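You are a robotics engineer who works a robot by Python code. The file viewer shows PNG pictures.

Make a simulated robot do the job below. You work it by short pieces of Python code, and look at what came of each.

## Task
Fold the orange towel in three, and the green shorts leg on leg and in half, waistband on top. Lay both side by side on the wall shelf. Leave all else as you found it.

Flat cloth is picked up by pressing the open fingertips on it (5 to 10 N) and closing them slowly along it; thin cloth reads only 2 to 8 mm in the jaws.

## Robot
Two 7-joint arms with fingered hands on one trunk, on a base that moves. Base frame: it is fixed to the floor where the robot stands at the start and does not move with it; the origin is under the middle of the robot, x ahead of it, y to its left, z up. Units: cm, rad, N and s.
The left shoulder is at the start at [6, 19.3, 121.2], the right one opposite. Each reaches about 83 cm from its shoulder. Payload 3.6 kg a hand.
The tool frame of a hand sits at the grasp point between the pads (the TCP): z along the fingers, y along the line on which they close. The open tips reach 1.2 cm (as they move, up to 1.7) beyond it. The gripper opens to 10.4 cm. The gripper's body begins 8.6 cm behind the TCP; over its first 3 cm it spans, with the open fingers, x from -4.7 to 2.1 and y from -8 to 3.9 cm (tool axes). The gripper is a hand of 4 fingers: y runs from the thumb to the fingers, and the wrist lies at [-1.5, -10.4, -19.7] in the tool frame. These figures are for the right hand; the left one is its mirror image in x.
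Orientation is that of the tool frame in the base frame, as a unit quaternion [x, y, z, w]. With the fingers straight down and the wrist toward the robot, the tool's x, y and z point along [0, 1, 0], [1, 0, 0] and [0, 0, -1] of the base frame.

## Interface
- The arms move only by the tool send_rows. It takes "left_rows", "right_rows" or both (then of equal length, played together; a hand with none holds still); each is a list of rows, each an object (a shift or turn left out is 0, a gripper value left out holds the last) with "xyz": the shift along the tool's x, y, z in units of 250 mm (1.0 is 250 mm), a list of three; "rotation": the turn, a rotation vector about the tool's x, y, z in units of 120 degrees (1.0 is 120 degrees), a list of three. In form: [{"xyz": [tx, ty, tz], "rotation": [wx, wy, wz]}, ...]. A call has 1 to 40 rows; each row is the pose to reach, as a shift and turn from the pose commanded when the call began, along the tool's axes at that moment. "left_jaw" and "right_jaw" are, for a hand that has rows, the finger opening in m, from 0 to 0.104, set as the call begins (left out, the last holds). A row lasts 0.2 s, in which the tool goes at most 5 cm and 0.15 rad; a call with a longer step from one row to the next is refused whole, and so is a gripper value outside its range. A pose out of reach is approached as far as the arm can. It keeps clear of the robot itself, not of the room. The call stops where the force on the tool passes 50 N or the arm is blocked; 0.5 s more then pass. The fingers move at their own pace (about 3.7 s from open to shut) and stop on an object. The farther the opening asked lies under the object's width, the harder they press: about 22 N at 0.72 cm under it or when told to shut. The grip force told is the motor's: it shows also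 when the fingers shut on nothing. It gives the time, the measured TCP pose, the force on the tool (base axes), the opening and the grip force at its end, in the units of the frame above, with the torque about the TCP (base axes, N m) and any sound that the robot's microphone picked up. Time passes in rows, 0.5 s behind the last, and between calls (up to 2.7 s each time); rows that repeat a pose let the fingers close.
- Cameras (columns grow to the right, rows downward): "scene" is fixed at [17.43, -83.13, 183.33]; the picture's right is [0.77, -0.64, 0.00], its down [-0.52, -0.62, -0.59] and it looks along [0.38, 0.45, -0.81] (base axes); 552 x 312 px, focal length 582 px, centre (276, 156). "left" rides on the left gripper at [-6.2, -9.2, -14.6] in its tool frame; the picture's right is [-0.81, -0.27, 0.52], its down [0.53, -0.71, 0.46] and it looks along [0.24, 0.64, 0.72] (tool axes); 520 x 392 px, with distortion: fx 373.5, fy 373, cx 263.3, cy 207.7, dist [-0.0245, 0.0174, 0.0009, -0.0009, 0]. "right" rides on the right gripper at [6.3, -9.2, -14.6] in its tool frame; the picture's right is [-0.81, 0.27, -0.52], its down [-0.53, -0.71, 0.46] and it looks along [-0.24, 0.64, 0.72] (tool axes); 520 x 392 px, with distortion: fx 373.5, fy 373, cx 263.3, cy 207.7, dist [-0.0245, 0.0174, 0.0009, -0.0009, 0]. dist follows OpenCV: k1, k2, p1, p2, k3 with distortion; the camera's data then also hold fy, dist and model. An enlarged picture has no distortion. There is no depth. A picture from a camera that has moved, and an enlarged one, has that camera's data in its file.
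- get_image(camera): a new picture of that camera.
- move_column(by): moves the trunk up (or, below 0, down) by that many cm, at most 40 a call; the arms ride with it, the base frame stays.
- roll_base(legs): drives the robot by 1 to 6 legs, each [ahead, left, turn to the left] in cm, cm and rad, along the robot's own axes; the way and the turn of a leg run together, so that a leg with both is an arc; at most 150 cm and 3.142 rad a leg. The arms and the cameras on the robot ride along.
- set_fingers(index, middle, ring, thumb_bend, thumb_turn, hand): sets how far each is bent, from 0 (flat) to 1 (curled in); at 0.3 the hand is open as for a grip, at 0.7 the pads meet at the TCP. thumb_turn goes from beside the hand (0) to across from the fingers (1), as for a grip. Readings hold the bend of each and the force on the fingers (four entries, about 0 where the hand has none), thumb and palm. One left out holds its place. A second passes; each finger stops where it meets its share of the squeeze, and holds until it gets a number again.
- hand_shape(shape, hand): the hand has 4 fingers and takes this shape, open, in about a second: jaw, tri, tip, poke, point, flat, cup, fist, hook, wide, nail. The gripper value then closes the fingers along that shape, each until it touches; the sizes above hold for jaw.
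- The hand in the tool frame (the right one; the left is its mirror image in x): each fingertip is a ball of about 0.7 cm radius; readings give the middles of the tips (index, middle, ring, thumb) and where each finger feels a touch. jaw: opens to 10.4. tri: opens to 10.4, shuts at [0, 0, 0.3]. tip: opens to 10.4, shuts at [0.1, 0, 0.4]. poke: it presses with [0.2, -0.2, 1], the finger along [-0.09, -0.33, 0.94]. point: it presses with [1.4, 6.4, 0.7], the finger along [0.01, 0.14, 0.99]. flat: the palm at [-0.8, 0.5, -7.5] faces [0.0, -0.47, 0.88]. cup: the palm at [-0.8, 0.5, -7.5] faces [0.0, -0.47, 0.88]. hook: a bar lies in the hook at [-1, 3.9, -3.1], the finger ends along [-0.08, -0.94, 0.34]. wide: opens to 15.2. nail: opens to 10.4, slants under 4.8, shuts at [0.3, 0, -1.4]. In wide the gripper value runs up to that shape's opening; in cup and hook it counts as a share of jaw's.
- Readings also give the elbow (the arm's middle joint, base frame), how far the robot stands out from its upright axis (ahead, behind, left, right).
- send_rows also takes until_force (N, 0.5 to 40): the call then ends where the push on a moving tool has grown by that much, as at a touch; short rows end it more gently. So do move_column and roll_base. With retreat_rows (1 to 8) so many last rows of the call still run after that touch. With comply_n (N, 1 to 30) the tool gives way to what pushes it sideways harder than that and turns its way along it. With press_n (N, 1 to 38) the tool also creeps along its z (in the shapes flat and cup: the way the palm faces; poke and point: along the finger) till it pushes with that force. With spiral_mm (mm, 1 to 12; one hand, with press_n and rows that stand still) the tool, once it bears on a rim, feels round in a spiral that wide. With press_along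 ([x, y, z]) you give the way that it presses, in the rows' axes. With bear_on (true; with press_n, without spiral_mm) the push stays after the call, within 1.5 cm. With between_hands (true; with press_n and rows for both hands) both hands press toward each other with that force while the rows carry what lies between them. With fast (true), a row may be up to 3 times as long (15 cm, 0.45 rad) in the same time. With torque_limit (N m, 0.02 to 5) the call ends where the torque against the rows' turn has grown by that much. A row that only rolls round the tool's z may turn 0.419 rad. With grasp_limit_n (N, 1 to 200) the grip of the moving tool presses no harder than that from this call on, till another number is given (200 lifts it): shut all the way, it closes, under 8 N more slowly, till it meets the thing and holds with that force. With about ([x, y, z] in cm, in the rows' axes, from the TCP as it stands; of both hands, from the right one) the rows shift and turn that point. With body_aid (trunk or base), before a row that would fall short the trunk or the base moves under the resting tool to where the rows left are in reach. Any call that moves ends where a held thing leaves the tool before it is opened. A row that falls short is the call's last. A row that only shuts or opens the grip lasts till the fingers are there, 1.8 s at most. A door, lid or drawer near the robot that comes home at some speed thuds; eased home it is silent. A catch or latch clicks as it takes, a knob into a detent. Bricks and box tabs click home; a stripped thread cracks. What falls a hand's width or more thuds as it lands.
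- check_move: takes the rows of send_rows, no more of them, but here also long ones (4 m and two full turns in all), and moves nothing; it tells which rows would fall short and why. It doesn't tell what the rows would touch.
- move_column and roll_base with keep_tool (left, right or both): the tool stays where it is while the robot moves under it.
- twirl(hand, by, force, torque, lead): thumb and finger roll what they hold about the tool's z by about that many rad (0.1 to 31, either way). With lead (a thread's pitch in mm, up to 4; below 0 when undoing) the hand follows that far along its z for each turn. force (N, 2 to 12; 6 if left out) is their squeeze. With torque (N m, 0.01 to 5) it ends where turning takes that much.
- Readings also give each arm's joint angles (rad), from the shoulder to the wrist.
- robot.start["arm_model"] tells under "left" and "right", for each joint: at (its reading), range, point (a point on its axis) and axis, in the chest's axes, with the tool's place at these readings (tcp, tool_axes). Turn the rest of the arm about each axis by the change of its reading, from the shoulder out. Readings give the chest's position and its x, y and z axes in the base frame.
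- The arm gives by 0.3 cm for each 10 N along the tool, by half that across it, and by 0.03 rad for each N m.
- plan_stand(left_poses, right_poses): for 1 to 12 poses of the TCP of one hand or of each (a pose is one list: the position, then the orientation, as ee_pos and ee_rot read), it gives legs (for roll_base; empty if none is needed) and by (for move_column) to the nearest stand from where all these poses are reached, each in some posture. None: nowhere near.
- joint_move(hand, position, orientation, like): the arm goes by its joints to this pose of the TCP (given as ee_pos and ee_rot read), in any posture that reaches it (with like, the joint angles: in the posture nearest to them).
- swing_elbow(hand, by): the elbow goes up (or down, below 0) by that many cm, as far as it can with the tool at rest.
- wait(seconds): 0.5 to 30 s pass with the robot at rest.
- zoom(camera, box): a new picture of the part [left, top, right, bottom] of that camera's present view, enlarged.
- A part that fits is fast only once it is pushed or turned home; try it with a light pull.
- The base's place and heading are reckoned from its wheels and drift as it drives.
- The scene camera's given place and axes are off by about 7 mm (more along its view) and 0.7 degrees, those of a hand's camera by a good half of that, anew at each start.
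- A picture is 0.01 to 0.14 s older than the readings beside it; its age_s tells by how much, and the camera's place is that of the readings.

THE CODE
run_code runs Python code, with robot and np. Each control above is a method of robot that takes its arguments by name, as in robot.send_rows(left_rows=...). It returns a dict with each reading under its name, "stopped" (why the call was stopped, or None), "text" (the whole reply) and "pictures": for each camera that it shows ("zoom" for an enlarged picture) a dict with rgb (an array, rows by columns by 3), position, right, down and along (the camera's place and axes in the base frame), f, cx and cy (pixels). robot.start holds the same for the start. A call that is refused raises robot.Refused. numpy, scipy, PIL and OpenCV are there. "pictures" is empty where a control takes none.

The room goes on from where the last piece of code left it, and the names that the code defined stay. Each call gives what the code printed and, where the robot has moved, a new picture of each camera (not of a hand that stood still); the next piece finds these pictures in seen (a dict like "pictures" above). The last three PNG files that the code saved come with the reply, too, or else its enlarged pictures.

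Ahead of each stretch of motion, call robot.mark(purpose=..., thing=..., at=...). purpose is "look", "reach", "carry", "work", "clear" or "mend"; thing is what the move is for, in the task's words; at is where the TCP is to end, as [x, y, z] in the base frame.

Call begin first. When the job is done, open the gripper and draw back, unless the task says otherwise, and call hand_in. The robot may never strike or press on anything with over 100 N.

Request:
begin()

```text
The code runs in /workdir/runs/start0.
time: 0.0
left_ee_pos: [42.01, 0.1, 97.15]
left_ee_rot: [0.707, 0.707, 0.0, 0.0]
left_wrist_force: [0.0, 0.0, 0.0]
left_moment: [0.0, 0.0, 0.0]
left_finger_gap: 10.36
left_grasp_force: 0.1
left_shape: jaw
left_bend: [0.3, 0.3, 0.3, 0.3, 0.97]
left_finger forces: [0.0, 0.0, 0.1, 0.1, 0.1, 0.0]
left_fingertips: [[-0.62, 5.77, 0.33], [1.09, 5.95, 0.34], [2.85, 5.98, -0.05], [-0.03, -5.91, 0.17]]
left_joint angles: [0.686, -0.295, -0.527, 2.243, -0.48, -1.991, 0.216]
left_elbow: [16.1, 8.8, 93.5]
right_ee_pos: [28.21, -34.84, 86.76]
right_ee_rot: [0.706, 0.708, 0.001, -0.001]
right_wrist_force: [0.0, 0.0, 0.0]
right_moment: [0.0, 0.0, 0.0]
right_finger_gap: 10.36
right_grasp_force: 0.1
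right_shape: jaw
right_bend: [0.3, 0.3, 0.3, 0.3, 0.97]
right_finger forces: [0.0, 0.0, 0.1, 0.0, 0.1, 0.1]
right_fingertips: [[0.6, 5.77, 0.29], [-1.17, 5.96, 0.41], [-2.85, 6.0, 0.02], [-0.11, -5.9, 0.18]]
right_joint angles: [0.164, 2.019, -0.859, 2.466, -0.389, -0.653, 2.182]
right_elbow: [10.8, -48.3, 131.9]
trunk travel left (down, up): [-44.2, 9.4]
robot x, y, heading: [-0.44, -0.27, -0.002]
stands out: [50.0, 26.0, 26.0, 56.0]
chest position: [4.15, 0.0, 122.03]
chest axes: [[0.9126, 0.0, -0.4088], [0.0, 1.0, 0.0], [0.4088, 0.0, 0.9126]]
at 0 s; pictures: scene, right, left
```

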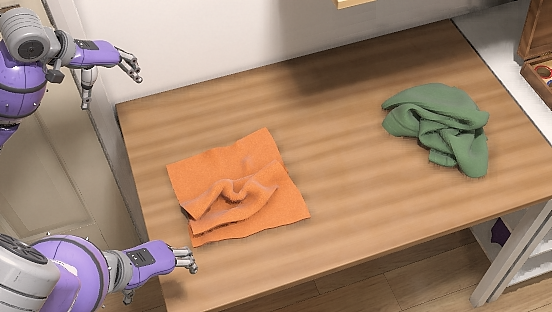

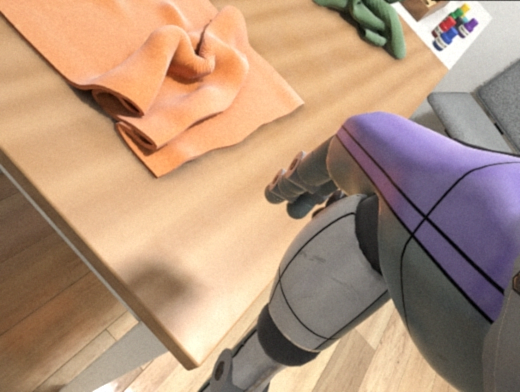

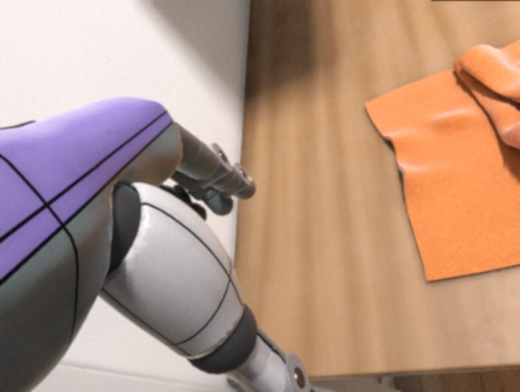

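```python
import numpy as np, cv2
from PIL import Image
s=robot.start
print(s.keys())
for k,v in s['pictures'].items():
    print(k,{a:b for a,b in v.items() if a!='rgb'})
print(s['arm_model'])
import os; print(os.listdir('.'))
z=robot.zoom(camera='scene',box=[150,110,330,260])
Image.fromarray(z['pictures']['zoom']['rgb']).save('a.png')
print(z['text'])
z=robot.zoom(camera='scene',box=[360,60,520,200])
Image.fromarray(z['pictures']['zoom']['rgb']).save('b.png')
z=robot.zoom(camera='scene',box=[0,0,552,312])
Image.fromarray(z['pictures']['zoom']['rgb']).save('c.png')
print(z['pictures']['zoom']['rgb'].shape)
```

```text
dict_keys(['stopped', 'text', 'time', 'left_ee_pos', 'left_ee_rot', 'left_wrist_force', 'left_moment', 'left_finger_gap', 'left_grasp_force', 'left_shape', 'left_bend', 'left_finger forces', 'left_fingertips', 'left_joint angles', 'left_elbow', 'right_ee_pos', 'right_ee_rot', 'right_wrist_force', 'right_moment', 'right_finger_gap', 'right_grasp_force', 'right_shape', 'right_bend', 'right_finger forces', 'right_fingertips', 'right_joint angles', 'right_elbow', 'trunk travel left (down, up)', 'robot x, y, heading', 'stands out', 'chest position', 'chest axes', 'pictures', 'arm_model'])
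scene {'position': array([ 17.43, -83.13, 183.33]), 'right': array([ 0.7676, -0.6409,  0.    ]), 'down': array([-0.5169, -0.6192, -0.5911]), 'along': array([ 0.3788,  0.4538, -0.8066]), 'f': 582.2, 'cx': 276.0, 'cy': 156.0, 'age_s': 0.043}
right {'position': array([ 19.02, -28.72, 101.36]), 'right': array([ 0.2769, -0.8092,  0.5182]), 'down': array([-0.7119, -0.535 , -0.455 ]), 'along': array([ 0.6454, -0.243 , -0.7242]), 'f': 373.5, 'cx': 263.3, 'cy': 207.7, 'fy': 373.0, 'dist': array([-0.0245,  0.0174,  0.0009, -0.0009,  0.    ]), 'model': 'radial', 'age_s': 0.017}
left {'position': array([ 32.84,  -6.25, 111.85]), 'right': array([-0.2737, -0.8117, -0.516 ]), 'down': array([-0.714 ,  0.5309, -0.4565]), 'along': array([ 0.6444,  0.2434, -0.7249]), 'f': 373.5, 'cx': 263.3, 'cy': 207.7, 'fy': 373.0, 'dist': array([-0.0245,  0.0174,  0.0009, -0.0009,  0.    ]), 'model': 'radial', 'age_s': 0.017}
{'left': {'at': [0.68574, -0.29531, -0.52779, 2.24275, -0.47927, -1.99072, 0.21607], 'range': [[-1.15192, 2.96706], [-0.40143, 2.56563], [-2.56563, 2.56563], [0.03491, 2.51327], [-2.86234, 2.86234], [-2.00713, 2.00713], [-3.00197, 3.00197]], 'point': [[2.0, 12.46, 0.0], [2.0, 19.26, 0.0], [7.67, 16.54, -6.93], [22.58, 8.77, -21.18], [25.69, 5.43, -12.65], [27.12, 1.59, 6.5], [31.94, 1.59, 3.84]], 'axis': [[0.0, -1.0, 0.0], [0.7739, 0.0, 0.6333], [-0.6058, 0.2911, 0.7404], [-0.5491, -0.8265, -0.1243], [-0.0735, 0.1959, -0.9779], [-0.1032, -0.9768, -0.1879], [-0.8758, -0.0003, 0.4827]], 'slides': [False, False, False, False, False, False, False], 'tcp': [44.72, 0.1, -7.23], 'tool_axes': [[-0.0003, 1.0, 0.0002], [0.9126, 0.0002, 0.4089], [0.4089, 0.0003, -0.9126]]}, 'right': {'at': [0.16354, 2.01935, -0.8587, 2.46667, -0.38956, -0.65223, 2.18114], 'range': [[-1.15192, 2.96706], [-0.40143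, 2.56563], [-2.56563, 2.56563], [0.03491, 2.51327], [-2.86234, 2.86234], [-2.00713, 2.00713], [-3.00197, 3.00197]], 'point': [[2.0, -12.46, 0.0], [2.0, -19.26, 0.0], [1.34, -27.7, 4.0], [2.0, -48.33, 11.7], [8.45, -46.13, 4.85], [18.78, -36.37, -8.63], [23.6, -36.36, -11.28]], 'axis': [[0.0, -1.0, 0.0], [-0.9866, 0.0, -0.1629], [-0.0706, -0.9011, 0.4279], [0.651, 0.2834, 0.7042], [0.5274, 0.4984, -0.6881], [0.3948, 0.5734, 0.7179], [0.8758, 0.0014, -0.4827]], 'slides': [False, False, False, False, False, False, False], 'tcp': [36.38, -34.84, -22.36], 'tool_axes': [[-0.0013, 1.0, 0.0005], [0.9126, 0.001, 0.4089], [0.4089, 0.001, -0.9126]]}}
['now.json', '.link', '.new', '.mark', '.shown', 'printed.txt', 'pics']
2.08 times; it has an f, cx and cy of its own
(312, 552, 3)
at 0 s; pictures: a.png, b.png, c.png
```

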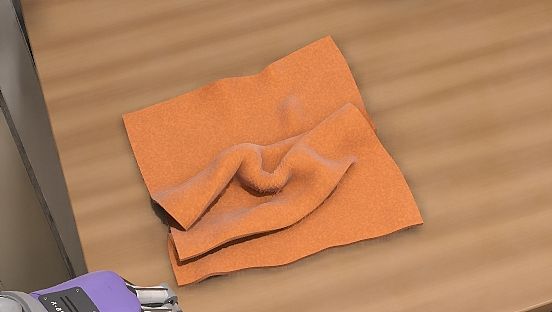

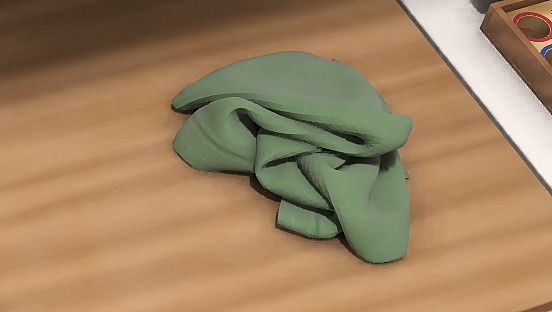

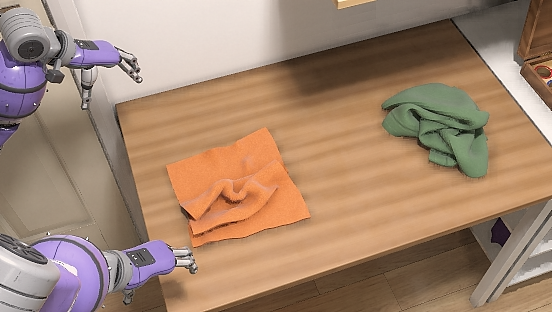

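```python
import numpy as np, cv2
from scipy.spatial.transform import Rotation as R, Slerp
def ray(c,u,v):
    if 'dist' in c and c.get('dist') is not None and np.any(c['dist']):
        K=np.array([[c['f'],0,c['cx']],[0,c.get('fy',c['f']),c['cy']],[0,0,1]])
        x,y=cv2.undistortPoints(np.array([[[u,v]]],float),K,np.array(c['dist']))[0,0]
    else:
        x=(u-c['cx'])/c['f'];y=(v-c['cy'])/c.get('fy',c['f'])
    d=x*c['right']+y*c['down']+c['along']
    return np.array(c['position'],float),d/np.linalg.norm(d)
def onz(c,u,v,z):
    p,d=ray(c,u,v);return p+d*(z-p[2])/d[2]
def tri(*obs):
    A=np.zeros((3,3));b=np.zeros(3);rs=[]
    for c,u,v in obs:
        p,d=ray(c,u,v);M=np.eye(3)-np.outer(d,d);A+=M;b+=M@p;rs.append((p,M))
    X=np.linalg.solve(A,b)
    return X.round(1),[round(float(np.linalg.norm(M@(X-p))),2) for p,M in rs]
def proj(c,P):
    P=np.atleast_2d(np.array(P,float))-c['position']
    z=P@c['along'];x=P@c['right']/z;y=P@c['down']/z
    if c.get('dist') is not None and np.any(c['dist']):
        k1,k2,p1,p2,k3=c['dist'];r2=x*x+y*y;f=1+k1*r2+k2*r2*r2
        x,y=x*f+2*p1*x*y+p2*(r2+2*x*x),y*f+p1*(r2+2*y*y)+2*p2*x*y
    return np.stack([x*c['f']+c['cx'],y*c.get('fy',c['f'])+c['cy']],1)
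P0=robot.start['pictures'];S,Lc,Rc=P0['scene'],P0['left'],P0['right']
print(tri((S,167,165),(Lc,427,281)))
print(tri((S,266,127),(Lc,365,103)))
print(tri((S,310,217),(Rc,304,104)))
print(tri((S,193,247),(Rc,158,177)))
for z in (73,75):
    print(z,[onz(S,*p,z).round(1) for p in [(115,104),(451,18),(552,131),(552,200),(210,312),(167,312)]], onz(Rc,190,368,z).round(1),onz(Rc,448,68,z).round(1))
z1=robot.zoom(camera='scene',box=[300,0,420,68])
Image.fromarray(z1['pictures']['zoom']['rgb']).save('a.png')
z1=robot.zoom(camera='scene',box=[412,0,552,312])
Image.fromarray(z1['pictures']['zoom']['rgb']).save('b.png')
z1=robot.zoom(camera='right',box=[300,0,520,166])
Image.fromarray(z1['pictures']['zoom']['rgb']).save('c.png')
```

```text
(array([47.8, -6.6, 72.4]), [0.47, 0.47])
(array([ 72.9, -13. ,  73.5]), [0.1, 0.1])
(array([ 64.4, -38.4,  73.1]), [0.19, 0.19])
(array([ 40.7, -27.7,  72.4]), [0.06, 0.06])
73 [array([48.6, 17.3, 73. ]), array([138.6, -15.6,  73. ]), array([125.5, -58.2,  73. ]), array([108.6, -69.8,  73. ]), array([ 35. , -41.9,  73. ]), array([ 28.5, -36.5,  73. ])] [ 26.9 -37.4  73. ] [120.7 -71.7  73. ]
75 [array([48. , 15.5, 75. ]), array([136.4, -16.8,  75. ]), array([123.5, -58.6,  75. ]), array([107., -70.,  75.]), array([ 34.6, -42.7,  75. ]), array([ 28.3, -37.3,  75. ])] [ 26.3 -36.8  75. ] [113.6 -68.6  75. ]
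at 0 s; pictures: a.png, b.png, c.png
```

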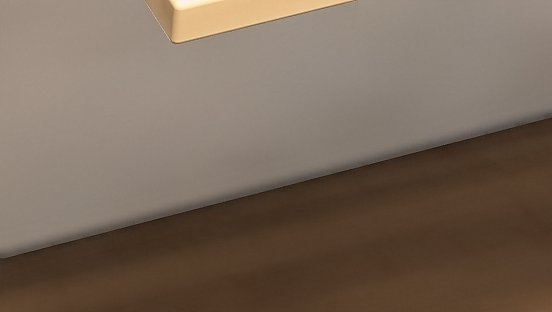

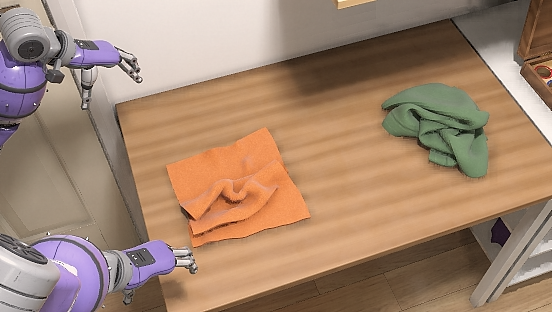

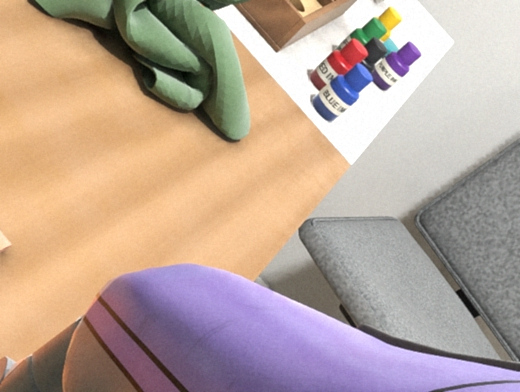

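```python
import time
ZT=72.3
c0=onz(S,115,104,ZT);c1=onz(S,451,18,ZT);c2=onz(Rc,190,368,ZT)
print(c0,c1,c2,np.degrees(np.arctan2(*(c1-c0)[1::-1])),np.degrees(np.arctan2(*(c0-c2)[1::-1])))
TH=np.radians(-20.3);U=np.array([np.cos(TH),np.sin(TH),0]);V=np.array([-np.sin(TH),np.cos(TH),0]);Z=np.array([0,0,1.])
O=np.array([c2[0],c2[1],0])
def T2B(u,v,z=ZT):return O+u*U+v*V+z*Z
def B2T(p):
    p=np.array(p,float);return np.array([(p-O)@U,(p-O)@V,p[2]]).round(2)
def warp(c,u0,u1,v0,v1,ppc,z):
    us=np.arange(u0,u1,1/ppc);vs=np.arange(v1,v0,-1/ppc)
    uu,vv=np.meshgrid(us,vs);P=O+uu[...,None]*U+vv[...,None]*V+z*Z
    px=proj(c,P.reshape(-1,3)).reshape(uu.shape+(2,)).astype(np.float32)
    h,w=c['rgb'].shape[:2]
    m=(px[...,0]>=1)&(px[...,0]<w-2)&(px[...,1]>=1)&(px[...,1]<h-2)&(((P-c['position'])@c['along'])>0)
    return cv2.remap(c['rgb'],px[...,0],px[...,1],cv2.INTER_CUBIC),m
def grid(img,u0,u1,v0,v1,ppc,step=5):
    img=img.copy();ov=img.copy()
    for u in np.arange(np.ceil(u0/step)*step,u1,step):
        x=int(round((u-u0)*ppc));cv2.line(ov,(x,0),(x,img.shape[0]),(255,255,255),1)
    for v in np.arange(np.ceil(v0/step)*step,v1,step):
        y=int(round((v1-v)*ppc));cv2.line(ov,(0,y),(img.shape[1],y),(255,255,255),1)
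    img=cv2.addWeighted(img,.78,ov,.22,0)
    for u in np.arange(np.ceil(u0/step)*step,u1,step):
        cv2.putText(img,'%d'%u,(int((u-u0)*ppc)+2,12),0,.42,(0,0,160),1,cv2.LINE_AA)
    for v in np.arange(np.ceil(v0/step)*step,v1,step):
        cv2.putText(img,'%d'%v,(2,int((v1-v)*ppc)-2),0,.42,(0,0,160),1,cv2.LINE_AA)
    return img
def ortho(u0,u1,v0,v1,ppc=16,z=None,name='o.png',zoomf=4,step=5):
    z=ZT+.3 if z is None else z
    px=proj(S,[T2B(u,v,z) for u in(u0,u1) for v in(v0,v1)])
    x0,y0=np.maximum(px.min(0),0);x1,y1=np.minimum(px.max(0),[552,312])
    w,h=552/zoomf,312/zoomf;out=None
    nx=max(1,int(np.ceil((x1-x0-3)/(w-3))));ny=max(1,int(np.ceil((y1-y0-3)/(h-3))))
    for x in np.linspace(x0,max(x0,x1-w),nx):
        for y in np.linspace(y0,max(y0,y1-h),ny):
            xx=min(x,552-w);yy=min(y,312-h)
            c=robot.zoom(camera='scene',box=[xx,yy,xx+w,yy+h])['pictures']['zoom']
            im,m=warp(c,u0,u1,v0,v1,ppc,z)
            if out is None:out=np.zeros_like(im)
            out[m]=im[m]
    Image.fromarray(grid(out,u0,u1,v0,v1,ppc,step)).save(name);return out
t=time.time()
ortho(0,45,0,48,18,name='a.png')
ortho(60,102,5,50,18,name='b.png')
im,m=warp(S,-20,130,-30,70,7,ZT);im[~m]=0
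Image.fromarray(grid(im,-20,130,-30,70,7,10)).save('c.png')
print(time.time()-t)
p,d=ray(S,337.4,9.3)
for v in (30,35,40,45):
    k=(v-B2T(p)[1])/(d@V);print(B2T(p+k*d))
print(B2T([0,0,0]),B2T(S['position']))
for z in(40,45,50):print(B2T(onz(Rc,428,93,z)),B2T(onz(Rc,470,93,z)))
```

```text
[48.75881208 17.9625079  72.3       ] [139.38152267 -15.17401473  72.3       ] [ 27.09457324 -37.65785705  72.3       ] -20.08512241818312 68.7189909730025
3.469407320022583
[ 45.63  30.   113.25]
[ 48.19  35.   108.64]
[ 50.75  40.   104.03]
[53.31 45.   99.42]
[-38.48  25.92   0.  ] [  6.71 -46.   183.33]
[176.97  -5.98  40.  ] [227.99 -24.06  40.  ]
[161.68  -5.03  45.  ] [208.54 -21.65  45.  ]
[146.39  -4.09  50.  ] [189.09 -19.23  50.  ]
at 0 s; pictures: a.png, b.png, c.png
```

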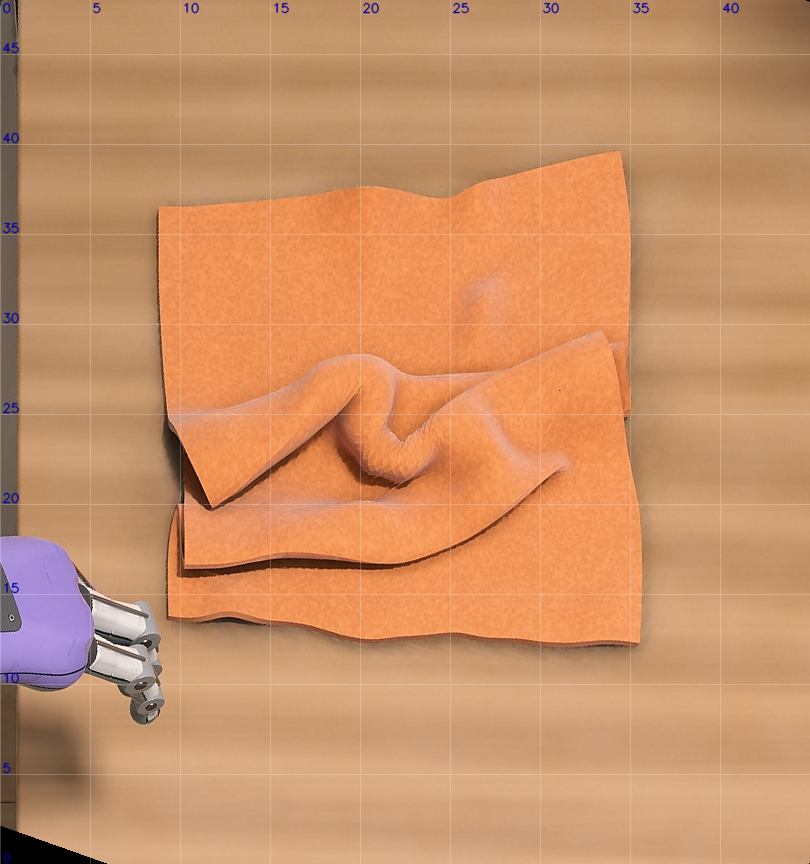

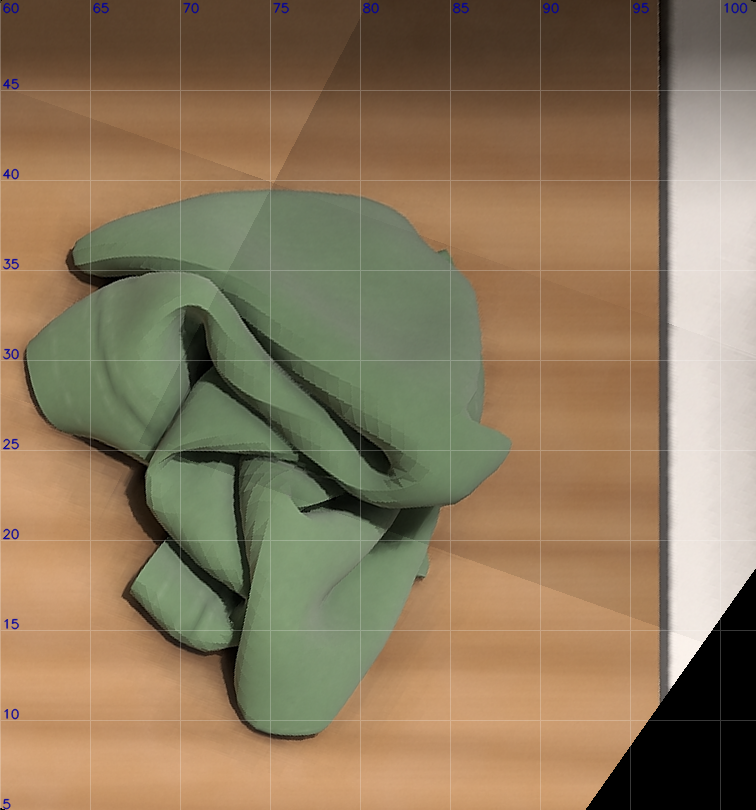

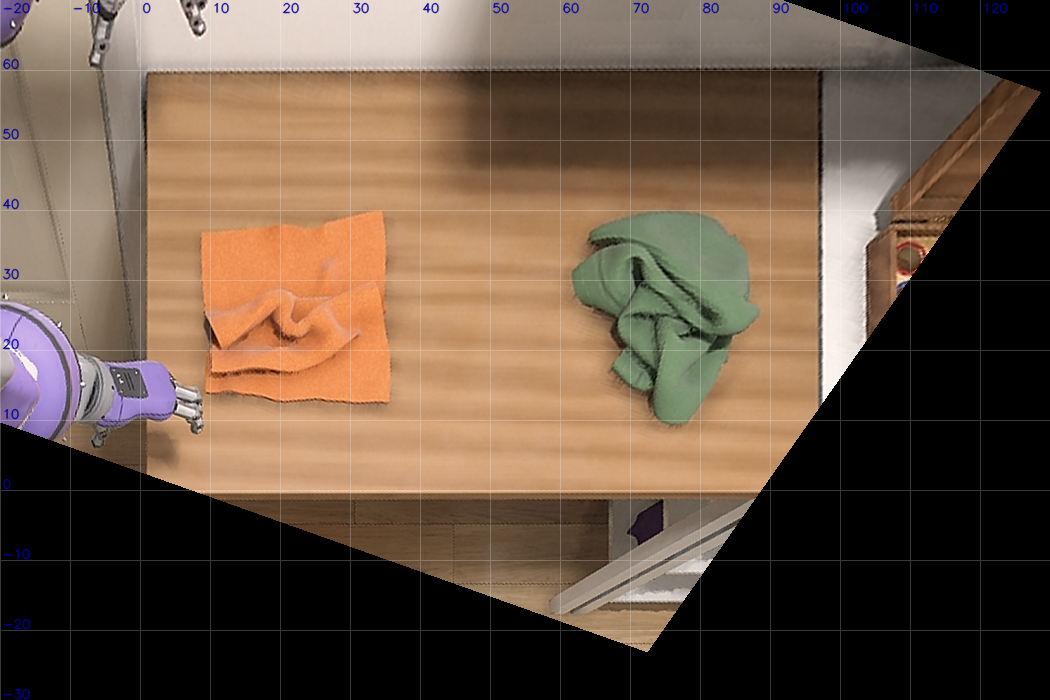

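```python
ims=[]
out=None
for c in (S,Rc,Lc):
    im,m=warp(c,-90,170,-130,70,4,0);im[~m]=0
    if out is None: out=im
    else: out[m]=im[m]
out=grid(out,-90,170,-130,70,4,20)
cv2.rectangle(out,(int((1+90)*4),int((70-60)*4)),(int((96.5+90)*4),int(70*4)),(255,0,0),1)
Image.fromarray(out).save('a.png')
def zs(box,name,cam='scene',k=2):
    c=robot.zoom(camera=cam,box=box)['pictures']['zoom']
    Image.fromarray(cv2.resize(c['rgb'],None,fx=k,fy=k,interpolation=cv2.INTER_CUBIC)).save(name);return c
zs([378,78,492,142],'b.png');zs([390,116,504,180],'c.png');
```

```text
at 0 s; pictures: a.png, b.png, c.png
```

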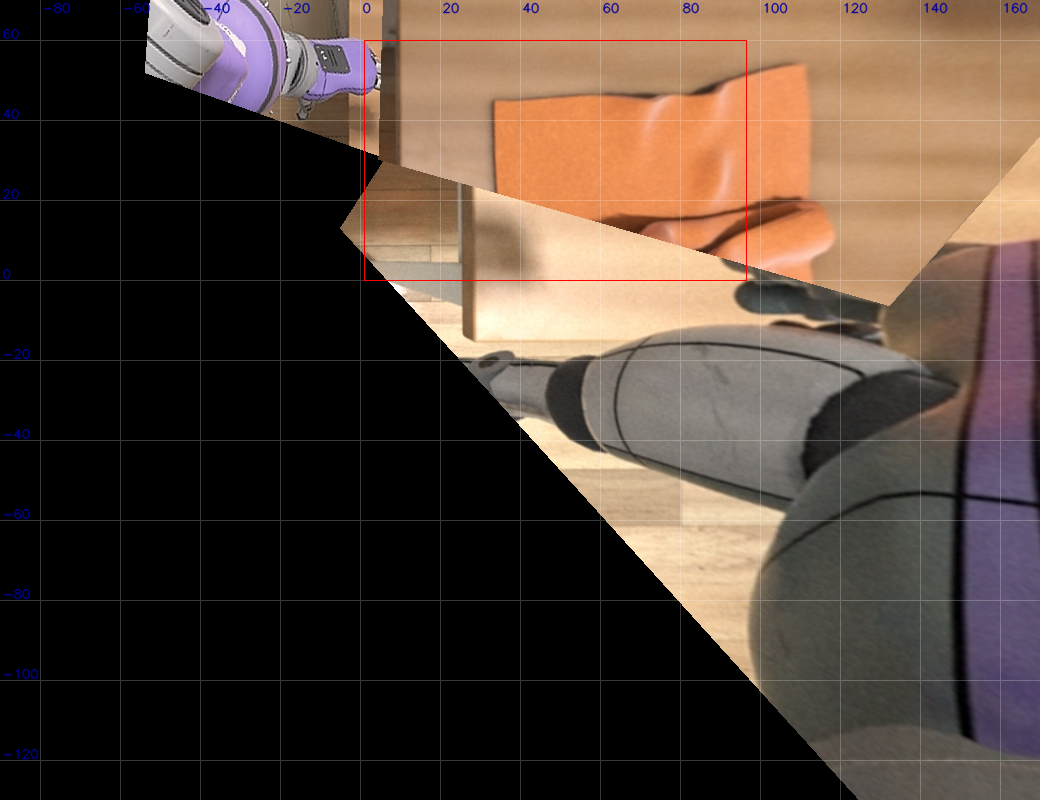

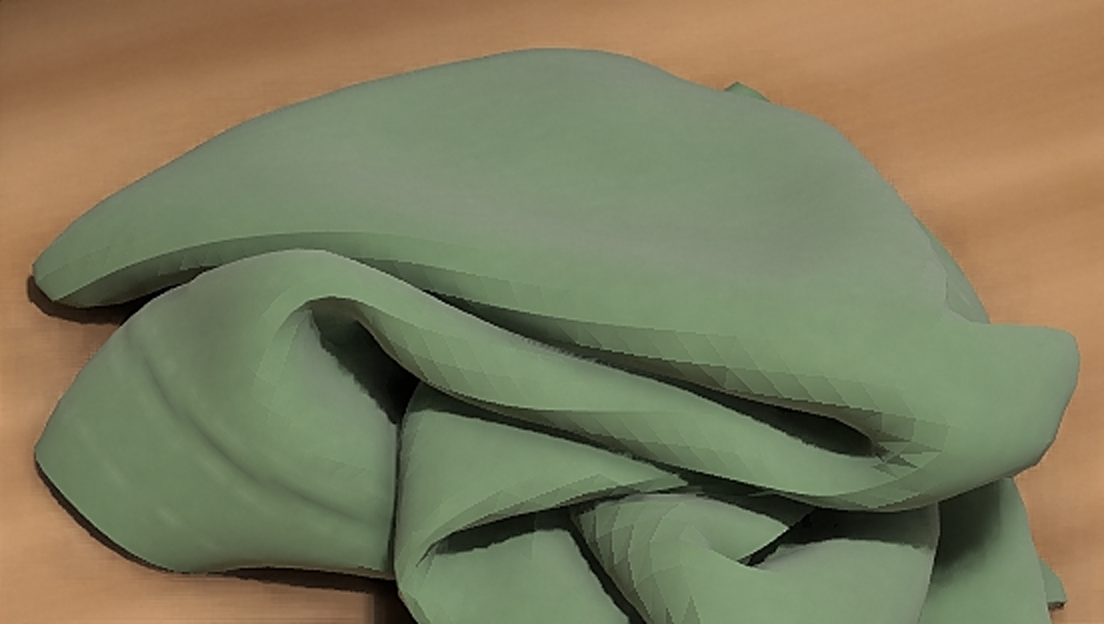

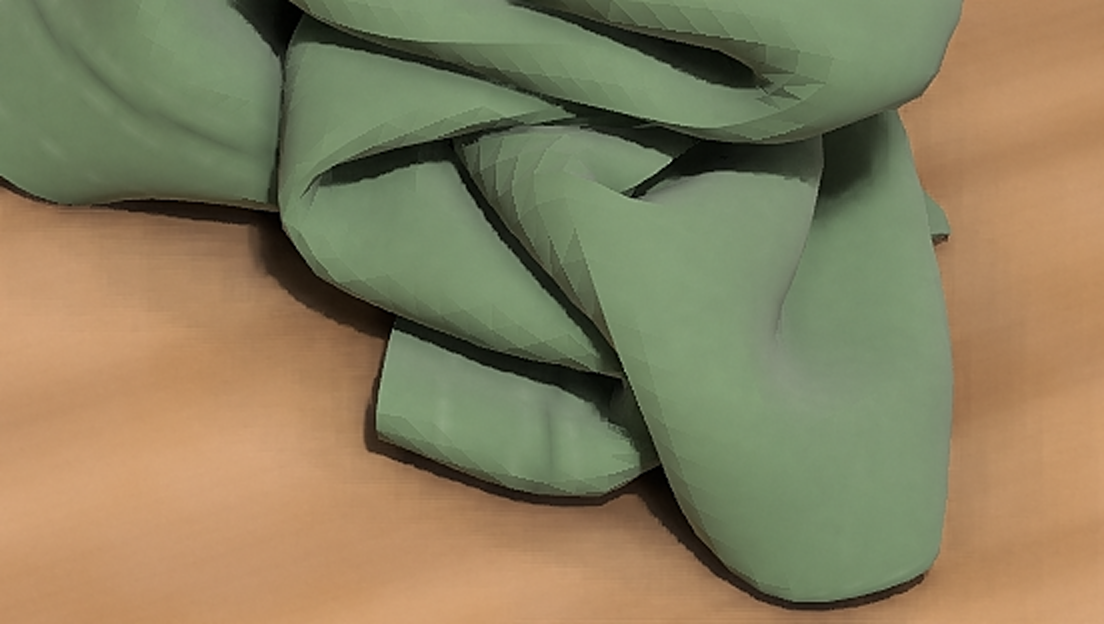

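```python
st=dict(robot.start)
def upd(r):
    global st
    for k,v in r.items():
        if k not in('pictures',):st[k]=v
    return r
def pose(h):return np.array(st[h+'_ee_pos'],float),R.from_quat(st[h+'_ee_rot'])
R0=R.from_matrix(np.array([[0,1,0],[1,0,0],[0,0,-1.]]).T)
def ori(yaw=0,pitch=0,roll=0,base=0):
    # yaw: heading of thumb->fingers line (deg, from base heading 'base'); pitch>0: fingers tilt ahead; roll>0: fingers tilt to the left
    return R.from_euler('z',yaw+base,degrees=True)*R.from_euler('y',-pitch,degrees=True)*R.from_euler('x',roll,degrees=True)*R0
def PS(p,r):return [float(x) for x in p]+[float(x) for x in r.as_quat()]
for x in (40,50,60,70,75,80):
    r=robot.plan_stand(left_poses=[PS([x,13,73],ori())],right_poses=[PS([x,-13,73],ori())])
    print(x,{k:v for k,v in r.items() if k in('legs','by')})
for x in (65,75,85):
  for pt in (0,30,50):
    r=robot.plan_stand(left_poses=[PS([x,13,112],ori(0,pt))],right_poses=[PS([x,-13,112],ori(0,pt))])
    print(x,pt,{k:v for k,v in r.items() if k in('legs','by')})
print(r['text'])
```

```text
40 {'legs': [], 'by': 0.0}
50 {'legs': [], 'by': 0.0}
60 {'legs': [], 'by': -10.0}
70 {'legs': [[7.5, 0.0, 0.0]], 'by': -10.0}
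75 {'legs': [[7.5, 0.0, 0.0]], 'by': -20.0}
80 {'legs': [[15.0, 0.0, 0.0]], 'by': -20.0}
65 0 {'legs': [[7.5, 0.0, 0.0]], 'by': 0.0}
65 30 {'legs': [], 'by': 0.0}
65 50 {'legs': [], 'by': 0.0}
75 0 {'legs': [[15.0, 0.0, 0.0]], 'by': 0.0}
75 30 {'legs': [[7.5, 0.0, 0.0]], 'by': 0.0}
75 50 {'legs': [], 'by': 0.0}
85 0 {'legs': [[15.0, 0.0, 0.0]], 'by': 0.0}
85 30 {'legs': [[15.0, 0.0, 0.0]], 'by': 0.0}
85 50 {'legs': [[7.5, 0.0, 0.0]], 'by': -10.0}
legs: [[7.5, 0.0, 0.0]]
by: -10.0
at 0 s; pictures: scene
```

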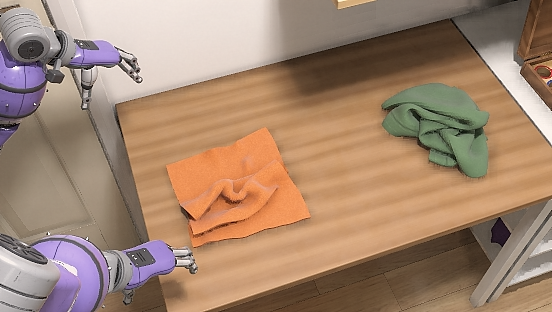

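```python
CAM={'right':dict(p=np.array([6.3,-9.2,-14.6]),ax=np.array([[-.81,.27,-.52],[-.53,-.71,.46],[-.24,.64,.72]])),
     'left':dict(p=np.array([-6.2,-9.2,-14.6]),ax=np.array([[-.81,-.27,.52],[.53,-.71,.46],[.24,.64,.72]]))}
def vcam(h,p,r):
    a=r.apply(CAM[h]['ax']);return dict(position=np.array(p)+r.apply(CAM[h]['p']),right=a[0],down=a[1],along=a[2],f=373.5,cx=263.3,cy=207.7)
mask=np.ones((392,520),np.uint8);cv2.fillPoly(mask,[np.array([(200,392),(265,190),(340,115),(400,112),(520,155),(520,392)])],0)
def vis(h,p,r,P):
    c=vcam(h,p,r);px=proj(c,P);ok=((P-c['position'])@c['along']>0)&(px[:,0]>=0)&(px[:,0]<519)&(px[:,1]>=0)&(px[:,1]<391)
    m=mask if h=='right' else mask[:,::-1]
    o=np.zeros(len(P),bool);o[ok]=m[px[ok,1].astype(int),px[ok,0].astype(int)]>0;return o
path=[(-38,v) for v in np.linspace(26,-2,6)]+[(-39*np.cos(a),-39*np.sin(a)) for a in np.linspace(0,np.pi/2,10)]+[(u,-36) for u in (10,20,30,40)]
G=np.array([(u,v) for u in range(-80,80,5) for v in range(-80,0,5) if min(np.hypot(u-a,v-b) for a,b in path)<32])
GP=np.array([T2B(u,v,5) for u,v in G])
def rows_to(h,poses,start=None):
    p0,r0=start or pose(h)
    return [{'xyz':(r0.inv().apply(np.array(p)-p0)/25).tolist(),'rotation':((r0.inv()*r).as_rotvec()/np.radians(120)).tolist()} for p,r in poses]
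res=[]
for p in ([30,-30,100],[35,-22,100],[28,-35,95]):
  for yaw in range(-140,-30,10):
    for pt in(-30,-20,-10,0,10):
      for ro in (-20,0,20):
        res.append((vis('right',p,ori(yaw,pt,ro),GP).mean().round(2),p,yaw,pt,ro))
res.sort(key=lambda x:-x[0])
for x in res[:10]:print(x)
for y in(-60,-70,-80,-90,-100):print([x for x in res if x[2]==y][0])
print(robot.check_move(right_rows=rows_to('right',[([30,-30,100],ori(-100,-20))]))['text'])
```

```text
(np.float64(0.89), [35, -22, 100], -80, -10, -20)
(np.float64(0.87), [30, -30, 100], -70, -10, -20)
(np.float64(0.85), [30, -30, 100], -70, -20, -20)
(np.float64(0.85), [30, -30, 100], -60, -20, -20)
(np.float64(0.85), [35, -22, 100], -90, -10, -20)
(np.float64(0.84), [30, -30, 100], -80, -10, -20)
(np.float64(0.84), [35, -22, 100], -140, -30, 20)
(np.float64(0.84), [35, -22, 100], -70, -10, -20)
(np.float64(0.83), [30, -30, 100], -80, -20, -20)
(np.float64(0.82), [30, -30, 100], -60, -10, -20)
(np.float64(0.85), [30, -30, 100], -60, -20, -20)
(np.float64(0.87), [30, -30, 100], -70, -10, -20)
(np.float64(0.89), [35, -22, 100], -80, -10, -20)
(np.float64(0.85), [35, -22, 100], -90, -10, -20)
(np.float64(0.78), [35, -22, 100], -100, -10, -20)
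right hand would fall short: row 1 (row 1: joint 4 at its end (1 is at the shoulder); short by 13.2 cm and 1.641 rad; another posture of the arm reaches the last pose; with body_aid the robot looks for a place from which the rows are in reach)
right fingertips at the last pose, as now bent (base frame): [[29.7, -35.4, 97.7], [28.0, -35.1, 97.6], [26.3, -35.0, 98.0], [31.0, -24.5, 101.8]]
at 0 s; pictures: scene
```

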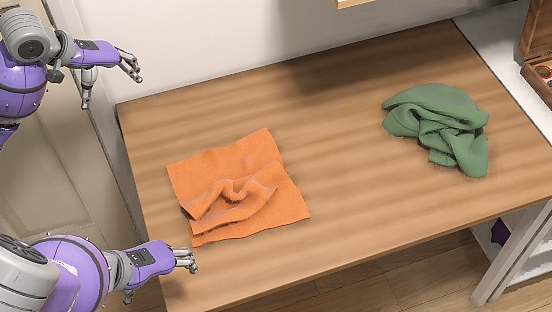

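```python
from scipy.optimize import least_squares
AM=robot.start['arm_model']
def chest():return np.array(st['chest position'],float),np.array(st['chest axes'],float).T
def fk(h,q,ch=None):
    m=AM[h];cp,cR=ch or chest()
    Rm=np.eye(3);t=np.zeros(3);pts=[]
    for i in range(7):
        a=np.array(m['axis'][i]);a=a/np.linalg.norm(a);p=np.array(m['point'][i])
        pts.append(cp+cR@(Rm@p+t))
        Ri=R.from_rotvec(a*(q[i]-m['at'][i])).as_matrix()
        t=Rm@(p-Ri@p)+t;Rm=Rm@Ri
    return cp+cR@(Rm@np.array(m['tcp'])+t),R.from_matrix(cR@Rm@np.array(m['tool_axes']).T),np.array(pts)
def ik(h,p,r,q0,ch=None,w=.3):
    rg=np.array(AM[h]['range']);q0=np.clip(q0,rg[:,0]+.03,rg[:,1]-.03)
    def f(q):
        a,b,_=fk(h,q,ch);return np.r_[a-p,20*(b*r.inv()).as_rotvec(),w*(q-q0)]
    s=least_squares(f,q0,bounds=(rg[:,0]+.02,rg[:,1]-.02),max_nfev=60)
    return s.x,float(np.linalg.norm(s.fun[:6]))
for h in('left','right'):
    a,b,pts=fk(h,st[h+'_joint angles']);print(a.round(1),b.as_quat().round(3),pts[[1,3,5]].round(1))
for p,y,pt,ro in [([35,-35,95],-60,-10,-20),([35,-40,92],-60,-20,-20),([30,-45,92],-60,-20,-20),([30,-45,92],-50,-20,-20),([30,-45,92],-70,-10,-20),([35,-35,95],-50,-10,-30)]:
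    print(p,y,pt,ro,vis('right',p,ori(y,pt,ro),GP).mean().round(2),robot.check_move(right_rows=rows_to('right',[(p,ori(y,pt,ro))]))['text'].split('\n')[0])
    q,e=ik('right',np.array(p),ori(y,pt,ro),np.array(st['right_joint angles']));print(q.round(2),e)
```

```text
[42.   0.1 97.2] [ 0.707  0.708  0.    -0.   ] [[  6.   19.3 121.2]
 [ 16.1   8.8  93.5]
 [ 31.6   1.6 116.9]]
[ 28.2 -34.9  86.7] [ 0.707  0.707  0.001 -0.   ] [[  6.  -19.3 121.2]
 [ 10.7 -48.3 131.9]
 [ 17.8 -36.4 106.5]]
[35, -35, 95] -60 -10 -20 0.75 right hand would fall short: row 1 (row 1: joint 4 at its end (1 is at the shoulder); short by 9.1 cm and 0.925 rad; another posture of the arm reaches the last pose; with body_aid the robot looks for a place from which the rows are in reach)
[-0.25  2.5   0.11  2.24  1.46 -1.08  2.08] 0.019887927207269257
[35, -40, 92] -60 -20 -20 0.77 every row is in reach
[-0.25  2.24  0.05  2.05  1.49 -1.07  1.71] 0.023312091001129645
[30, -45, 92] -60 -20 -20 0.81 every row is in reach
[ 0.09  2.03 -0.27  2.12  1.33 -1.15  1.59] 0.020755054996624573
[30, -45, 92] -50 -20 -20 0.79 every row is in reach
[ 0.07  2.13 -0.32  2.16  1.28 -0.99  1.53] 0.022420210292027433
[30, -45, 92] -70 -10 -20 0.68 every row is in reach
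[-0.07  2.17 -0.21  2.18  1.26 -1.14  1.99] 0.018806983135686982
[35, -35, 95] -50 -10 -30 0.68 right hand would fall short: row 1 (row 1: joint 4 at its end (1 is at the shoulder); short by 9.2 cm and 0.838 rad; another posture of the arm reaches the last pose; with body_aid the robot looks for a place from which the rows are in reach)
[-0.34  2.55  0.19  2.22  1.44 -1.19  1.91] 0.02019397909457838
at 0 s; pictures: scene
```

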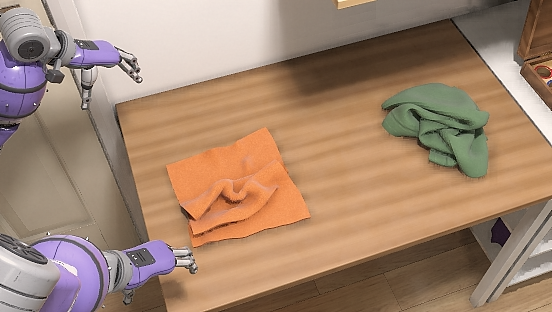

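```python
from scipy.interpolate import PchipInterpolator
def plan(way,v=4.0,w=.13,smooth=True,hold=0):
    hs=list(way);N=len(way[hs[0]])
    W={h:[pose(h)]+[(np.array(p,float),r) for p,r in way[h]] for h in hs}
    dur=[max(max(np.linalg.norm(W[h][i+1][0]-W[h][i][0])/v,(W[h][i+1][1]*W[h][i][1].inv()).magnitude()/w) for h in hs) for i in range(N)]
    T=np.r_[0,np.cumsum(np.maximum(dur,.05))]
    n=max(1,int(np.ceil(T[-1]-1e-6)))
    while True:
        ts=np.linspace(0,T[-1],n+1);out={};ok=True
        for h in hs:
            P=np.array([x[0] for x in W[h]])
            Pi=PchipInterpolator(T,P)(ts) if smooth and N>1 else np.stack([np.interp(ts,T,P[:,k]) for k in range(3)],1)
            Ri=Slerp(T,R.concatenate([x[1] for x in W[h]]))(np.clip(ts,0,T[-1]))
            if np.linalg.norm(np.diff(Pi,axis=0),axis=1).max()>4.9 or (Ri[1:]*Ri[:-1].inv()).magnitude().max()>.147:ok=False
            out[h]=[(Pi[i],Ri[i]) for i in range(1,n+1)]+[(Pi[n],Ri[n])]*hold
        if ok:return out
        n+=1
def brief(r=None):
    print('t',st['time'],'stopped:',(r or {}).get('stopped'))
    for h in('left','right'):
        print(h,'T',toT(st[h+'_ee_pos']),'F',st[h+'_wrist_force'],'gap',st[h+'_finger_gap'],'grip',st[h+'_grasp_force'],'q',np.round(st[h+'_joint angles'],2),'elb',toT(st[h+'_elbow']))
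toT=B2T
def chk(left=None,right=None,**k):
    way={h:x for h,x in(('left',left),('right',right)) if x}
    pl=plan(way,**k);n=len(next(iter(pl.values())))
    idx=np.unique(np.linspace(0,n-1,min(n,40)).round().astype(int))
    t=robot.check_move(**{h+'_rows':rows_to(h,[pl[h][i] for i in idx]) for h in pl})['text']
    t='\n'.join(l for l in t.split('\n') if 'fingertips' not in l);print(n,'rows:',t);return 'fall short' not in t
def go(left=None,right=None,v=4.0,w=.13,smooth=True,hold=0,quiet=False,**kw):
    way={h:x for h,x in(('left',left),('right',right)) if x}
    pl=plan(way,v,w,smooth,hold);n=len(next(iter(pl.values())))
    k=int(np.ceil(n/40));cuts=np.linspace(0,n,k+1).round().astype(int);start={h:pose(h) for h in pl}
    for a,b in zip(cuts[:-1],cuts[1:]):
        r=upd(robot.send_rows(**{h+'_rows':rows_to(h,pl[h][a:b],start[h]) for h in pl},**kw))
        start={h:pl[h][b-1] for h in pl}
        if r['stopped']:break
    if not quiet:brief(r)
    return r
robot.mark(purpose='look',thing='floor on the way to the front of the table',at=[30,-45,92])
r=go(right=[([30,-45,92],ori(-60,-20,-20))])
print(r['text'])
```

```text
t 2.3 stopped: None
left T [ 0.9  40.58 97.16] F [-0.1, 0.2, -0.1] gap 10.36 grip 0.0 q [ 0.69 -0.3  -0.53  2.24 -0.48 -1.99  0.22] elb [-26.3  39.7  93.4]
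right T [ 5.3  -5.9  92.04] F [0.0, -0.2, -0.3] gap 10.36 grip 0.0 q [-0.18  2.54 -0.42  2.12  1.56 -0.57  1.69] elb [ -4.45  -1.8  140.4 ]
time: 2.3
left_ee_pos: [42.02, 0.09, 97.16]
left_ee_rot: [0.707, 0.707, 0.0, 0.0]
left_wrist_force: [-0.1, 0.2, -0.1]
left_moment: [-0.03, -0.03, -0.03]
left_finger_gap: 10.36
left_grasp_force: 0.0
left_shape: jaw
left_bend: [0.3, 0.3, 0.3, 0.3, 0.97]
left_finger forces: [0.0, 0.0, 0.0, 0.0, 0.1, 0.0]
left_fingertips: [[-0.62, 5.77, 0.33], [1.09, 5.95, 0.34], [2.85, 5.98, -0.05], [-0.03, -5.91, 0.17]]
left_joint angles: [0.689, -0.297, -0.529, 2.244, -0.48, -1.993, 0.215]
left_elbow: [16.2, 8.7, 93.4]
right_ee_pos: [30.02, -45.03, 92.04]
right_ee_rot: [0.93, 0.278, -0.208, -0.122]
right_wrist_force: [0.0, -0.2, -0.3]
right_moment: [0.02, -0.01, 0.0]
right_finger_gap: 10.36
right_grasp_force: 0.0
right_shape: jaw
right_bend: [0.3, 0.3, 0.3, 0.3, 0.97]
right_finger forces: [0.0, 0.1, 0.0, 0.1, 0.1, 0.0]
right_fingertips: [[0.6, 5.77, 0.29], [-1.17, 5.96, 0.41], [-2.85, 6.0, 0.02], [-0.11, -5.9, 0.18]]
right_joint angles: [-0.175, 2.543, -0.415, 2.117, 1.562, -0.567, 1.686]
right_elbow: [22.3, -37.8, 140.4]
right joints allow a turn about the tool's z of: [2.443, -2.618]
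trunk travel left (down, up): [-44.2, 9.4]
robot x, y, heading: [-0.44, -0.27, -0.002]
stands out: [50.0, 26.0, 26.0, 53.0]
chest position: [4.18, -0.01, 121.94]
chest axes: [[0.9119, 0.0, -0.4103], [0.0, 1.0, 0.0001], [0.4103, -0.0001, 0.9119]]
at 2 s; pictures: scene, right
```

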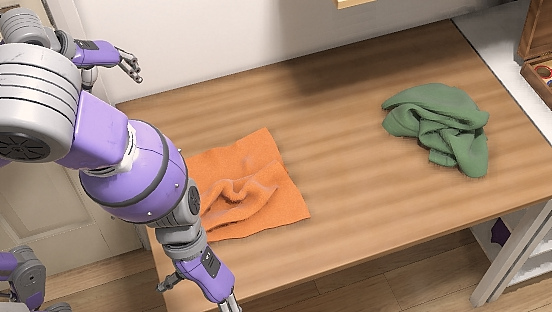

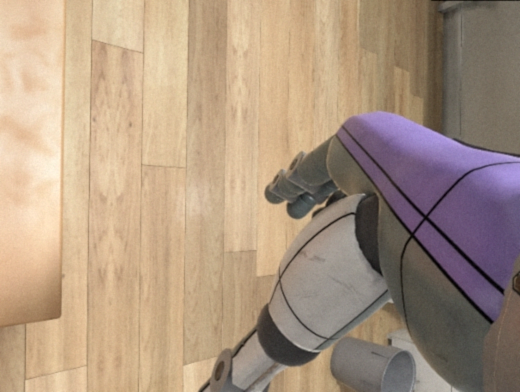

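```python
c=seen['right']
im,m=warp(c,-110,130,-170,30,4,0);im[~m]=0
im=grid(im,-110,130,-170,30,4,20)
for a,b in path:cv2.circle(im,(int((a+110)*4),int((30-b)*4)),int(30*4),(255,0,0),1)
Image.fromarray(im).save('a.png')
for p in[(335,350),(338,380),(388,335),(443,15),(443,130)]:print(toT(onz(c,*p,0)))
print(toT(onz(c,61,317,ZT)),toT(onz(c,63,5,ZT)))
```

```text
[ -51.69 -120.93    0.  ]
[ -65.45 -123.44    0.  ]
[ -53.05 -161.31    0.  ]
[ 126.54 -212.52    0.  ]
[  58.29 -214.64    0.  ]
[-0.43 -0.83 72.3 ] [24.95 -0.37 72.3 ]
at 2 s; pictures: a.png
```

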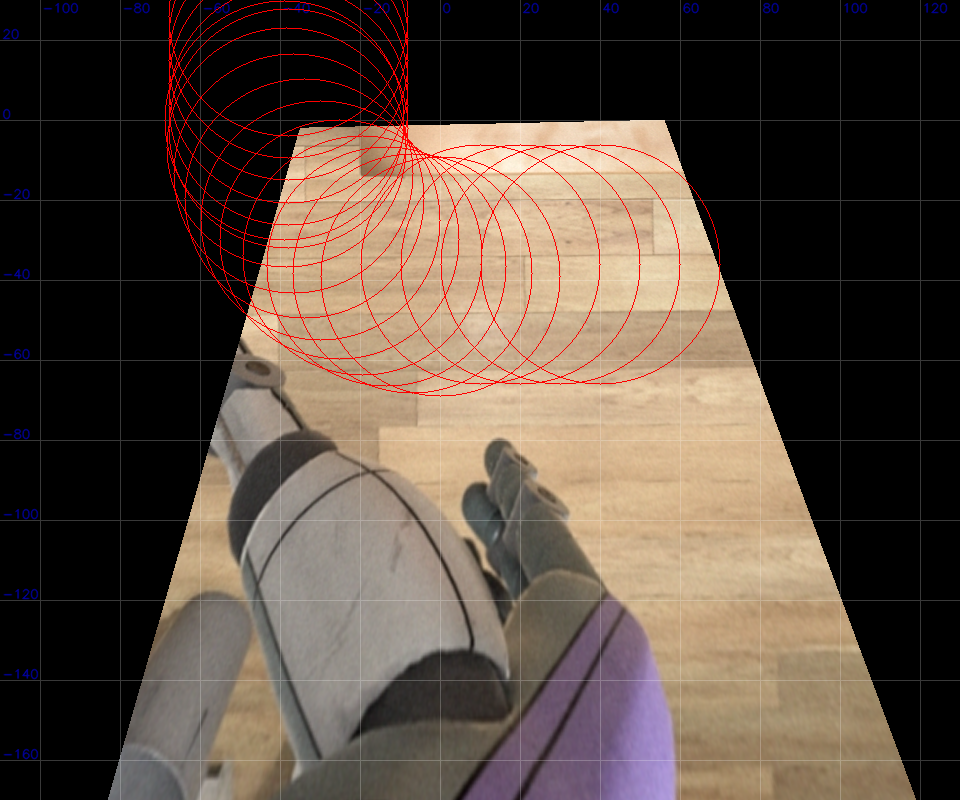

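```python
def rob():
    x,y,h=st['robot x, y, heading'];t=toT([x,y,0]);return t[0],t[1],h-TH
def legs_to(pts):
    u,v,h=rob();L=[]
    for a,b,hd in pts:
        th=np.radians(hd)-h;d=np.array([a-u,b-v]);ang=-(h+th/2)
        k=1 if abs(th)<1e-4 else (th/2)/np.sin(th/2)
        d=k*np.array([[np.cos(ang),-np.sin(ang)],[np.sin(ang),np.cos(ang)]])@d
        L.append([round(float(d[0]),2),round(float(d[1]),2),round(float(th),4)]);u,v,h=a,b,np.radians(hd)
    return L
L=legs_to([(-38,-2,20.2),(0,-39,90),(36,-31,90)]);print(L)
robot.mark(purpose='reach',thing='orange towel',at=T2B(36,11,97).tolist())
r=upd(robot.roll_base(legs=L));print(r['text']);print(rob())
```

```text
[[-8.75, -26.1, 0.0003], [-9.16, -55.72, 1.2182], [8.0, -36.0, 0.0]]
time: 13.4
left_ee_pos: [64.84, -38.86, 97.15]
left_ee_rot: [0.181, 0.984, 0.0, -0.001]
left_wrist_force: [-0.1, -0.1, 0.1]
left_moment: [0.0, 0.01, 0.0]
left_finger_gap: 10.36
left_grasp_force: 0.2
left_shape: jaw
left_bend: [0.3, 0.3, 0.3, 0.3, 0.97]
left_finger forces: [0.1, 0.0, 0.0, 0.1, 0.0, 0.1]
left_fingertips: [[-0.62, 5.77, 0.33], [1.09, 5.95, 0.34], [2.85, 5.98, -0.05], [-0.03, -5.91, 0.17]]
left_joint angles: [0.689, -0.297, -0.529, 2.244, -0.48, -1.995, 0.215]
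left_elbow: [47.5, -59.9, 93.4]
right_ee_pos: [102.73, -66.12, 91.99]
right_ee_rot: [0.608, 0.757, -0.239, 0.018]
right_wrist_force: [0.3, -0.1, -0.3]
right_moment: [0.02, 0.03, -0.02]
right_finger_gap: 10.36
right_grasp_force: 0.0
right_shape: jaw
right_bend: [0.3, 0.3, 0.3, 0.3, 0.97]
right_finger forces: [0.0, 0.0, 0.1, 0.0, 0.0, 0.0]
right_fingertips: [[0.6, 5.77, 0.29], [-1.17, 5.96, 0.41], [-2.85, 6.0, 0.02], [-0.11, -5.9, 0.18]]
right_joint angles: [-0.175, 2.543, -0.415, 2.119, 1.557, -0.565, 1.689]
right_elbow: [93.2, -70.7, 140.4]
trunk travel left (down, up): [-44.2, 9.5]
robot x, y, heading: [49.84, -77.9, 1.212]
stands out: [50.0, 26.0, 26.0, 53.0]
chest position: [51.49, -74.26, 121.95]
chest axes: [[0.3238, 0.8526, -0.4103], [-0.9348, 0.3553, 0.0006], [0.1463, 0.3833, 0.912]]
cut short: leg 2
(np.float64(35.29), np.float64(-29.85), np.float64(1.5663018381548488))
at 13 s; pictures: scene, right, left
```

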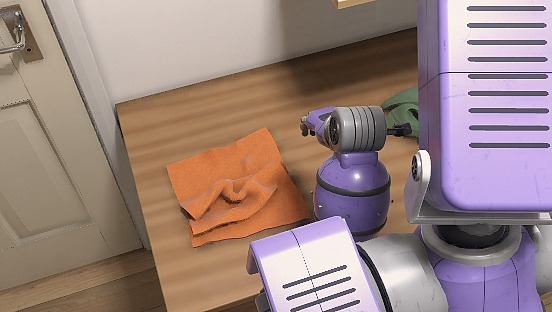

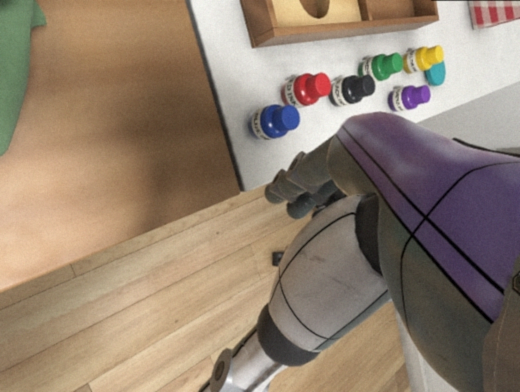

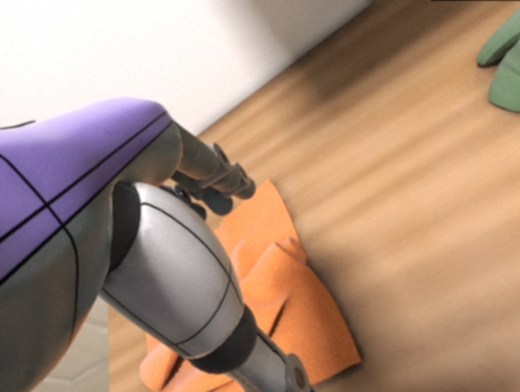

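```python
print(r['stopped'],[k for k in r if k not in robot.start])
l,rr=seen['left'],seen['right']
print('B',toT(onz(l,271,180,ZT+.3)),'C',toT(onz(l,360,363,ZT+.3)))
print('back',toT(onz(l,200,134,ZT)),toT(onz(l,372,2,ZT)),'left edge',toT(onz(l,108,330,ZT)))
print('front',toT(onz(rr,3,290,ZT)),toT(onz(rr,240,192,ZT)),toT(onz(rr,186,2,ZT)))
for h,n in(('left','a.png'),('right','b.png')):
    im,m=warp(seen[h],-5,110,-10,65,8,ZT);im[~m]=0
    Image.fromarray(grid(im,-5,110,-10,65,8,10)).save(n)
zs([150,110,330,260],'c.png');
```

```text
None ['cut short']
B [31.84 41.27 72.6 ] C [32.56 12.87 72.6 ]
back [22.56 62.77 72.3 ] [60.89 63.2  72.3 ] left edge [-3.19 34.35 72.3 ]
front [71.22 -0.25 72.3 ] [ 9.414e+01 -6.000e-02  7.230e+01] [94.12 19.79 72.3 ]
at 13 s; pictures: a.png, b.png, c.png
```

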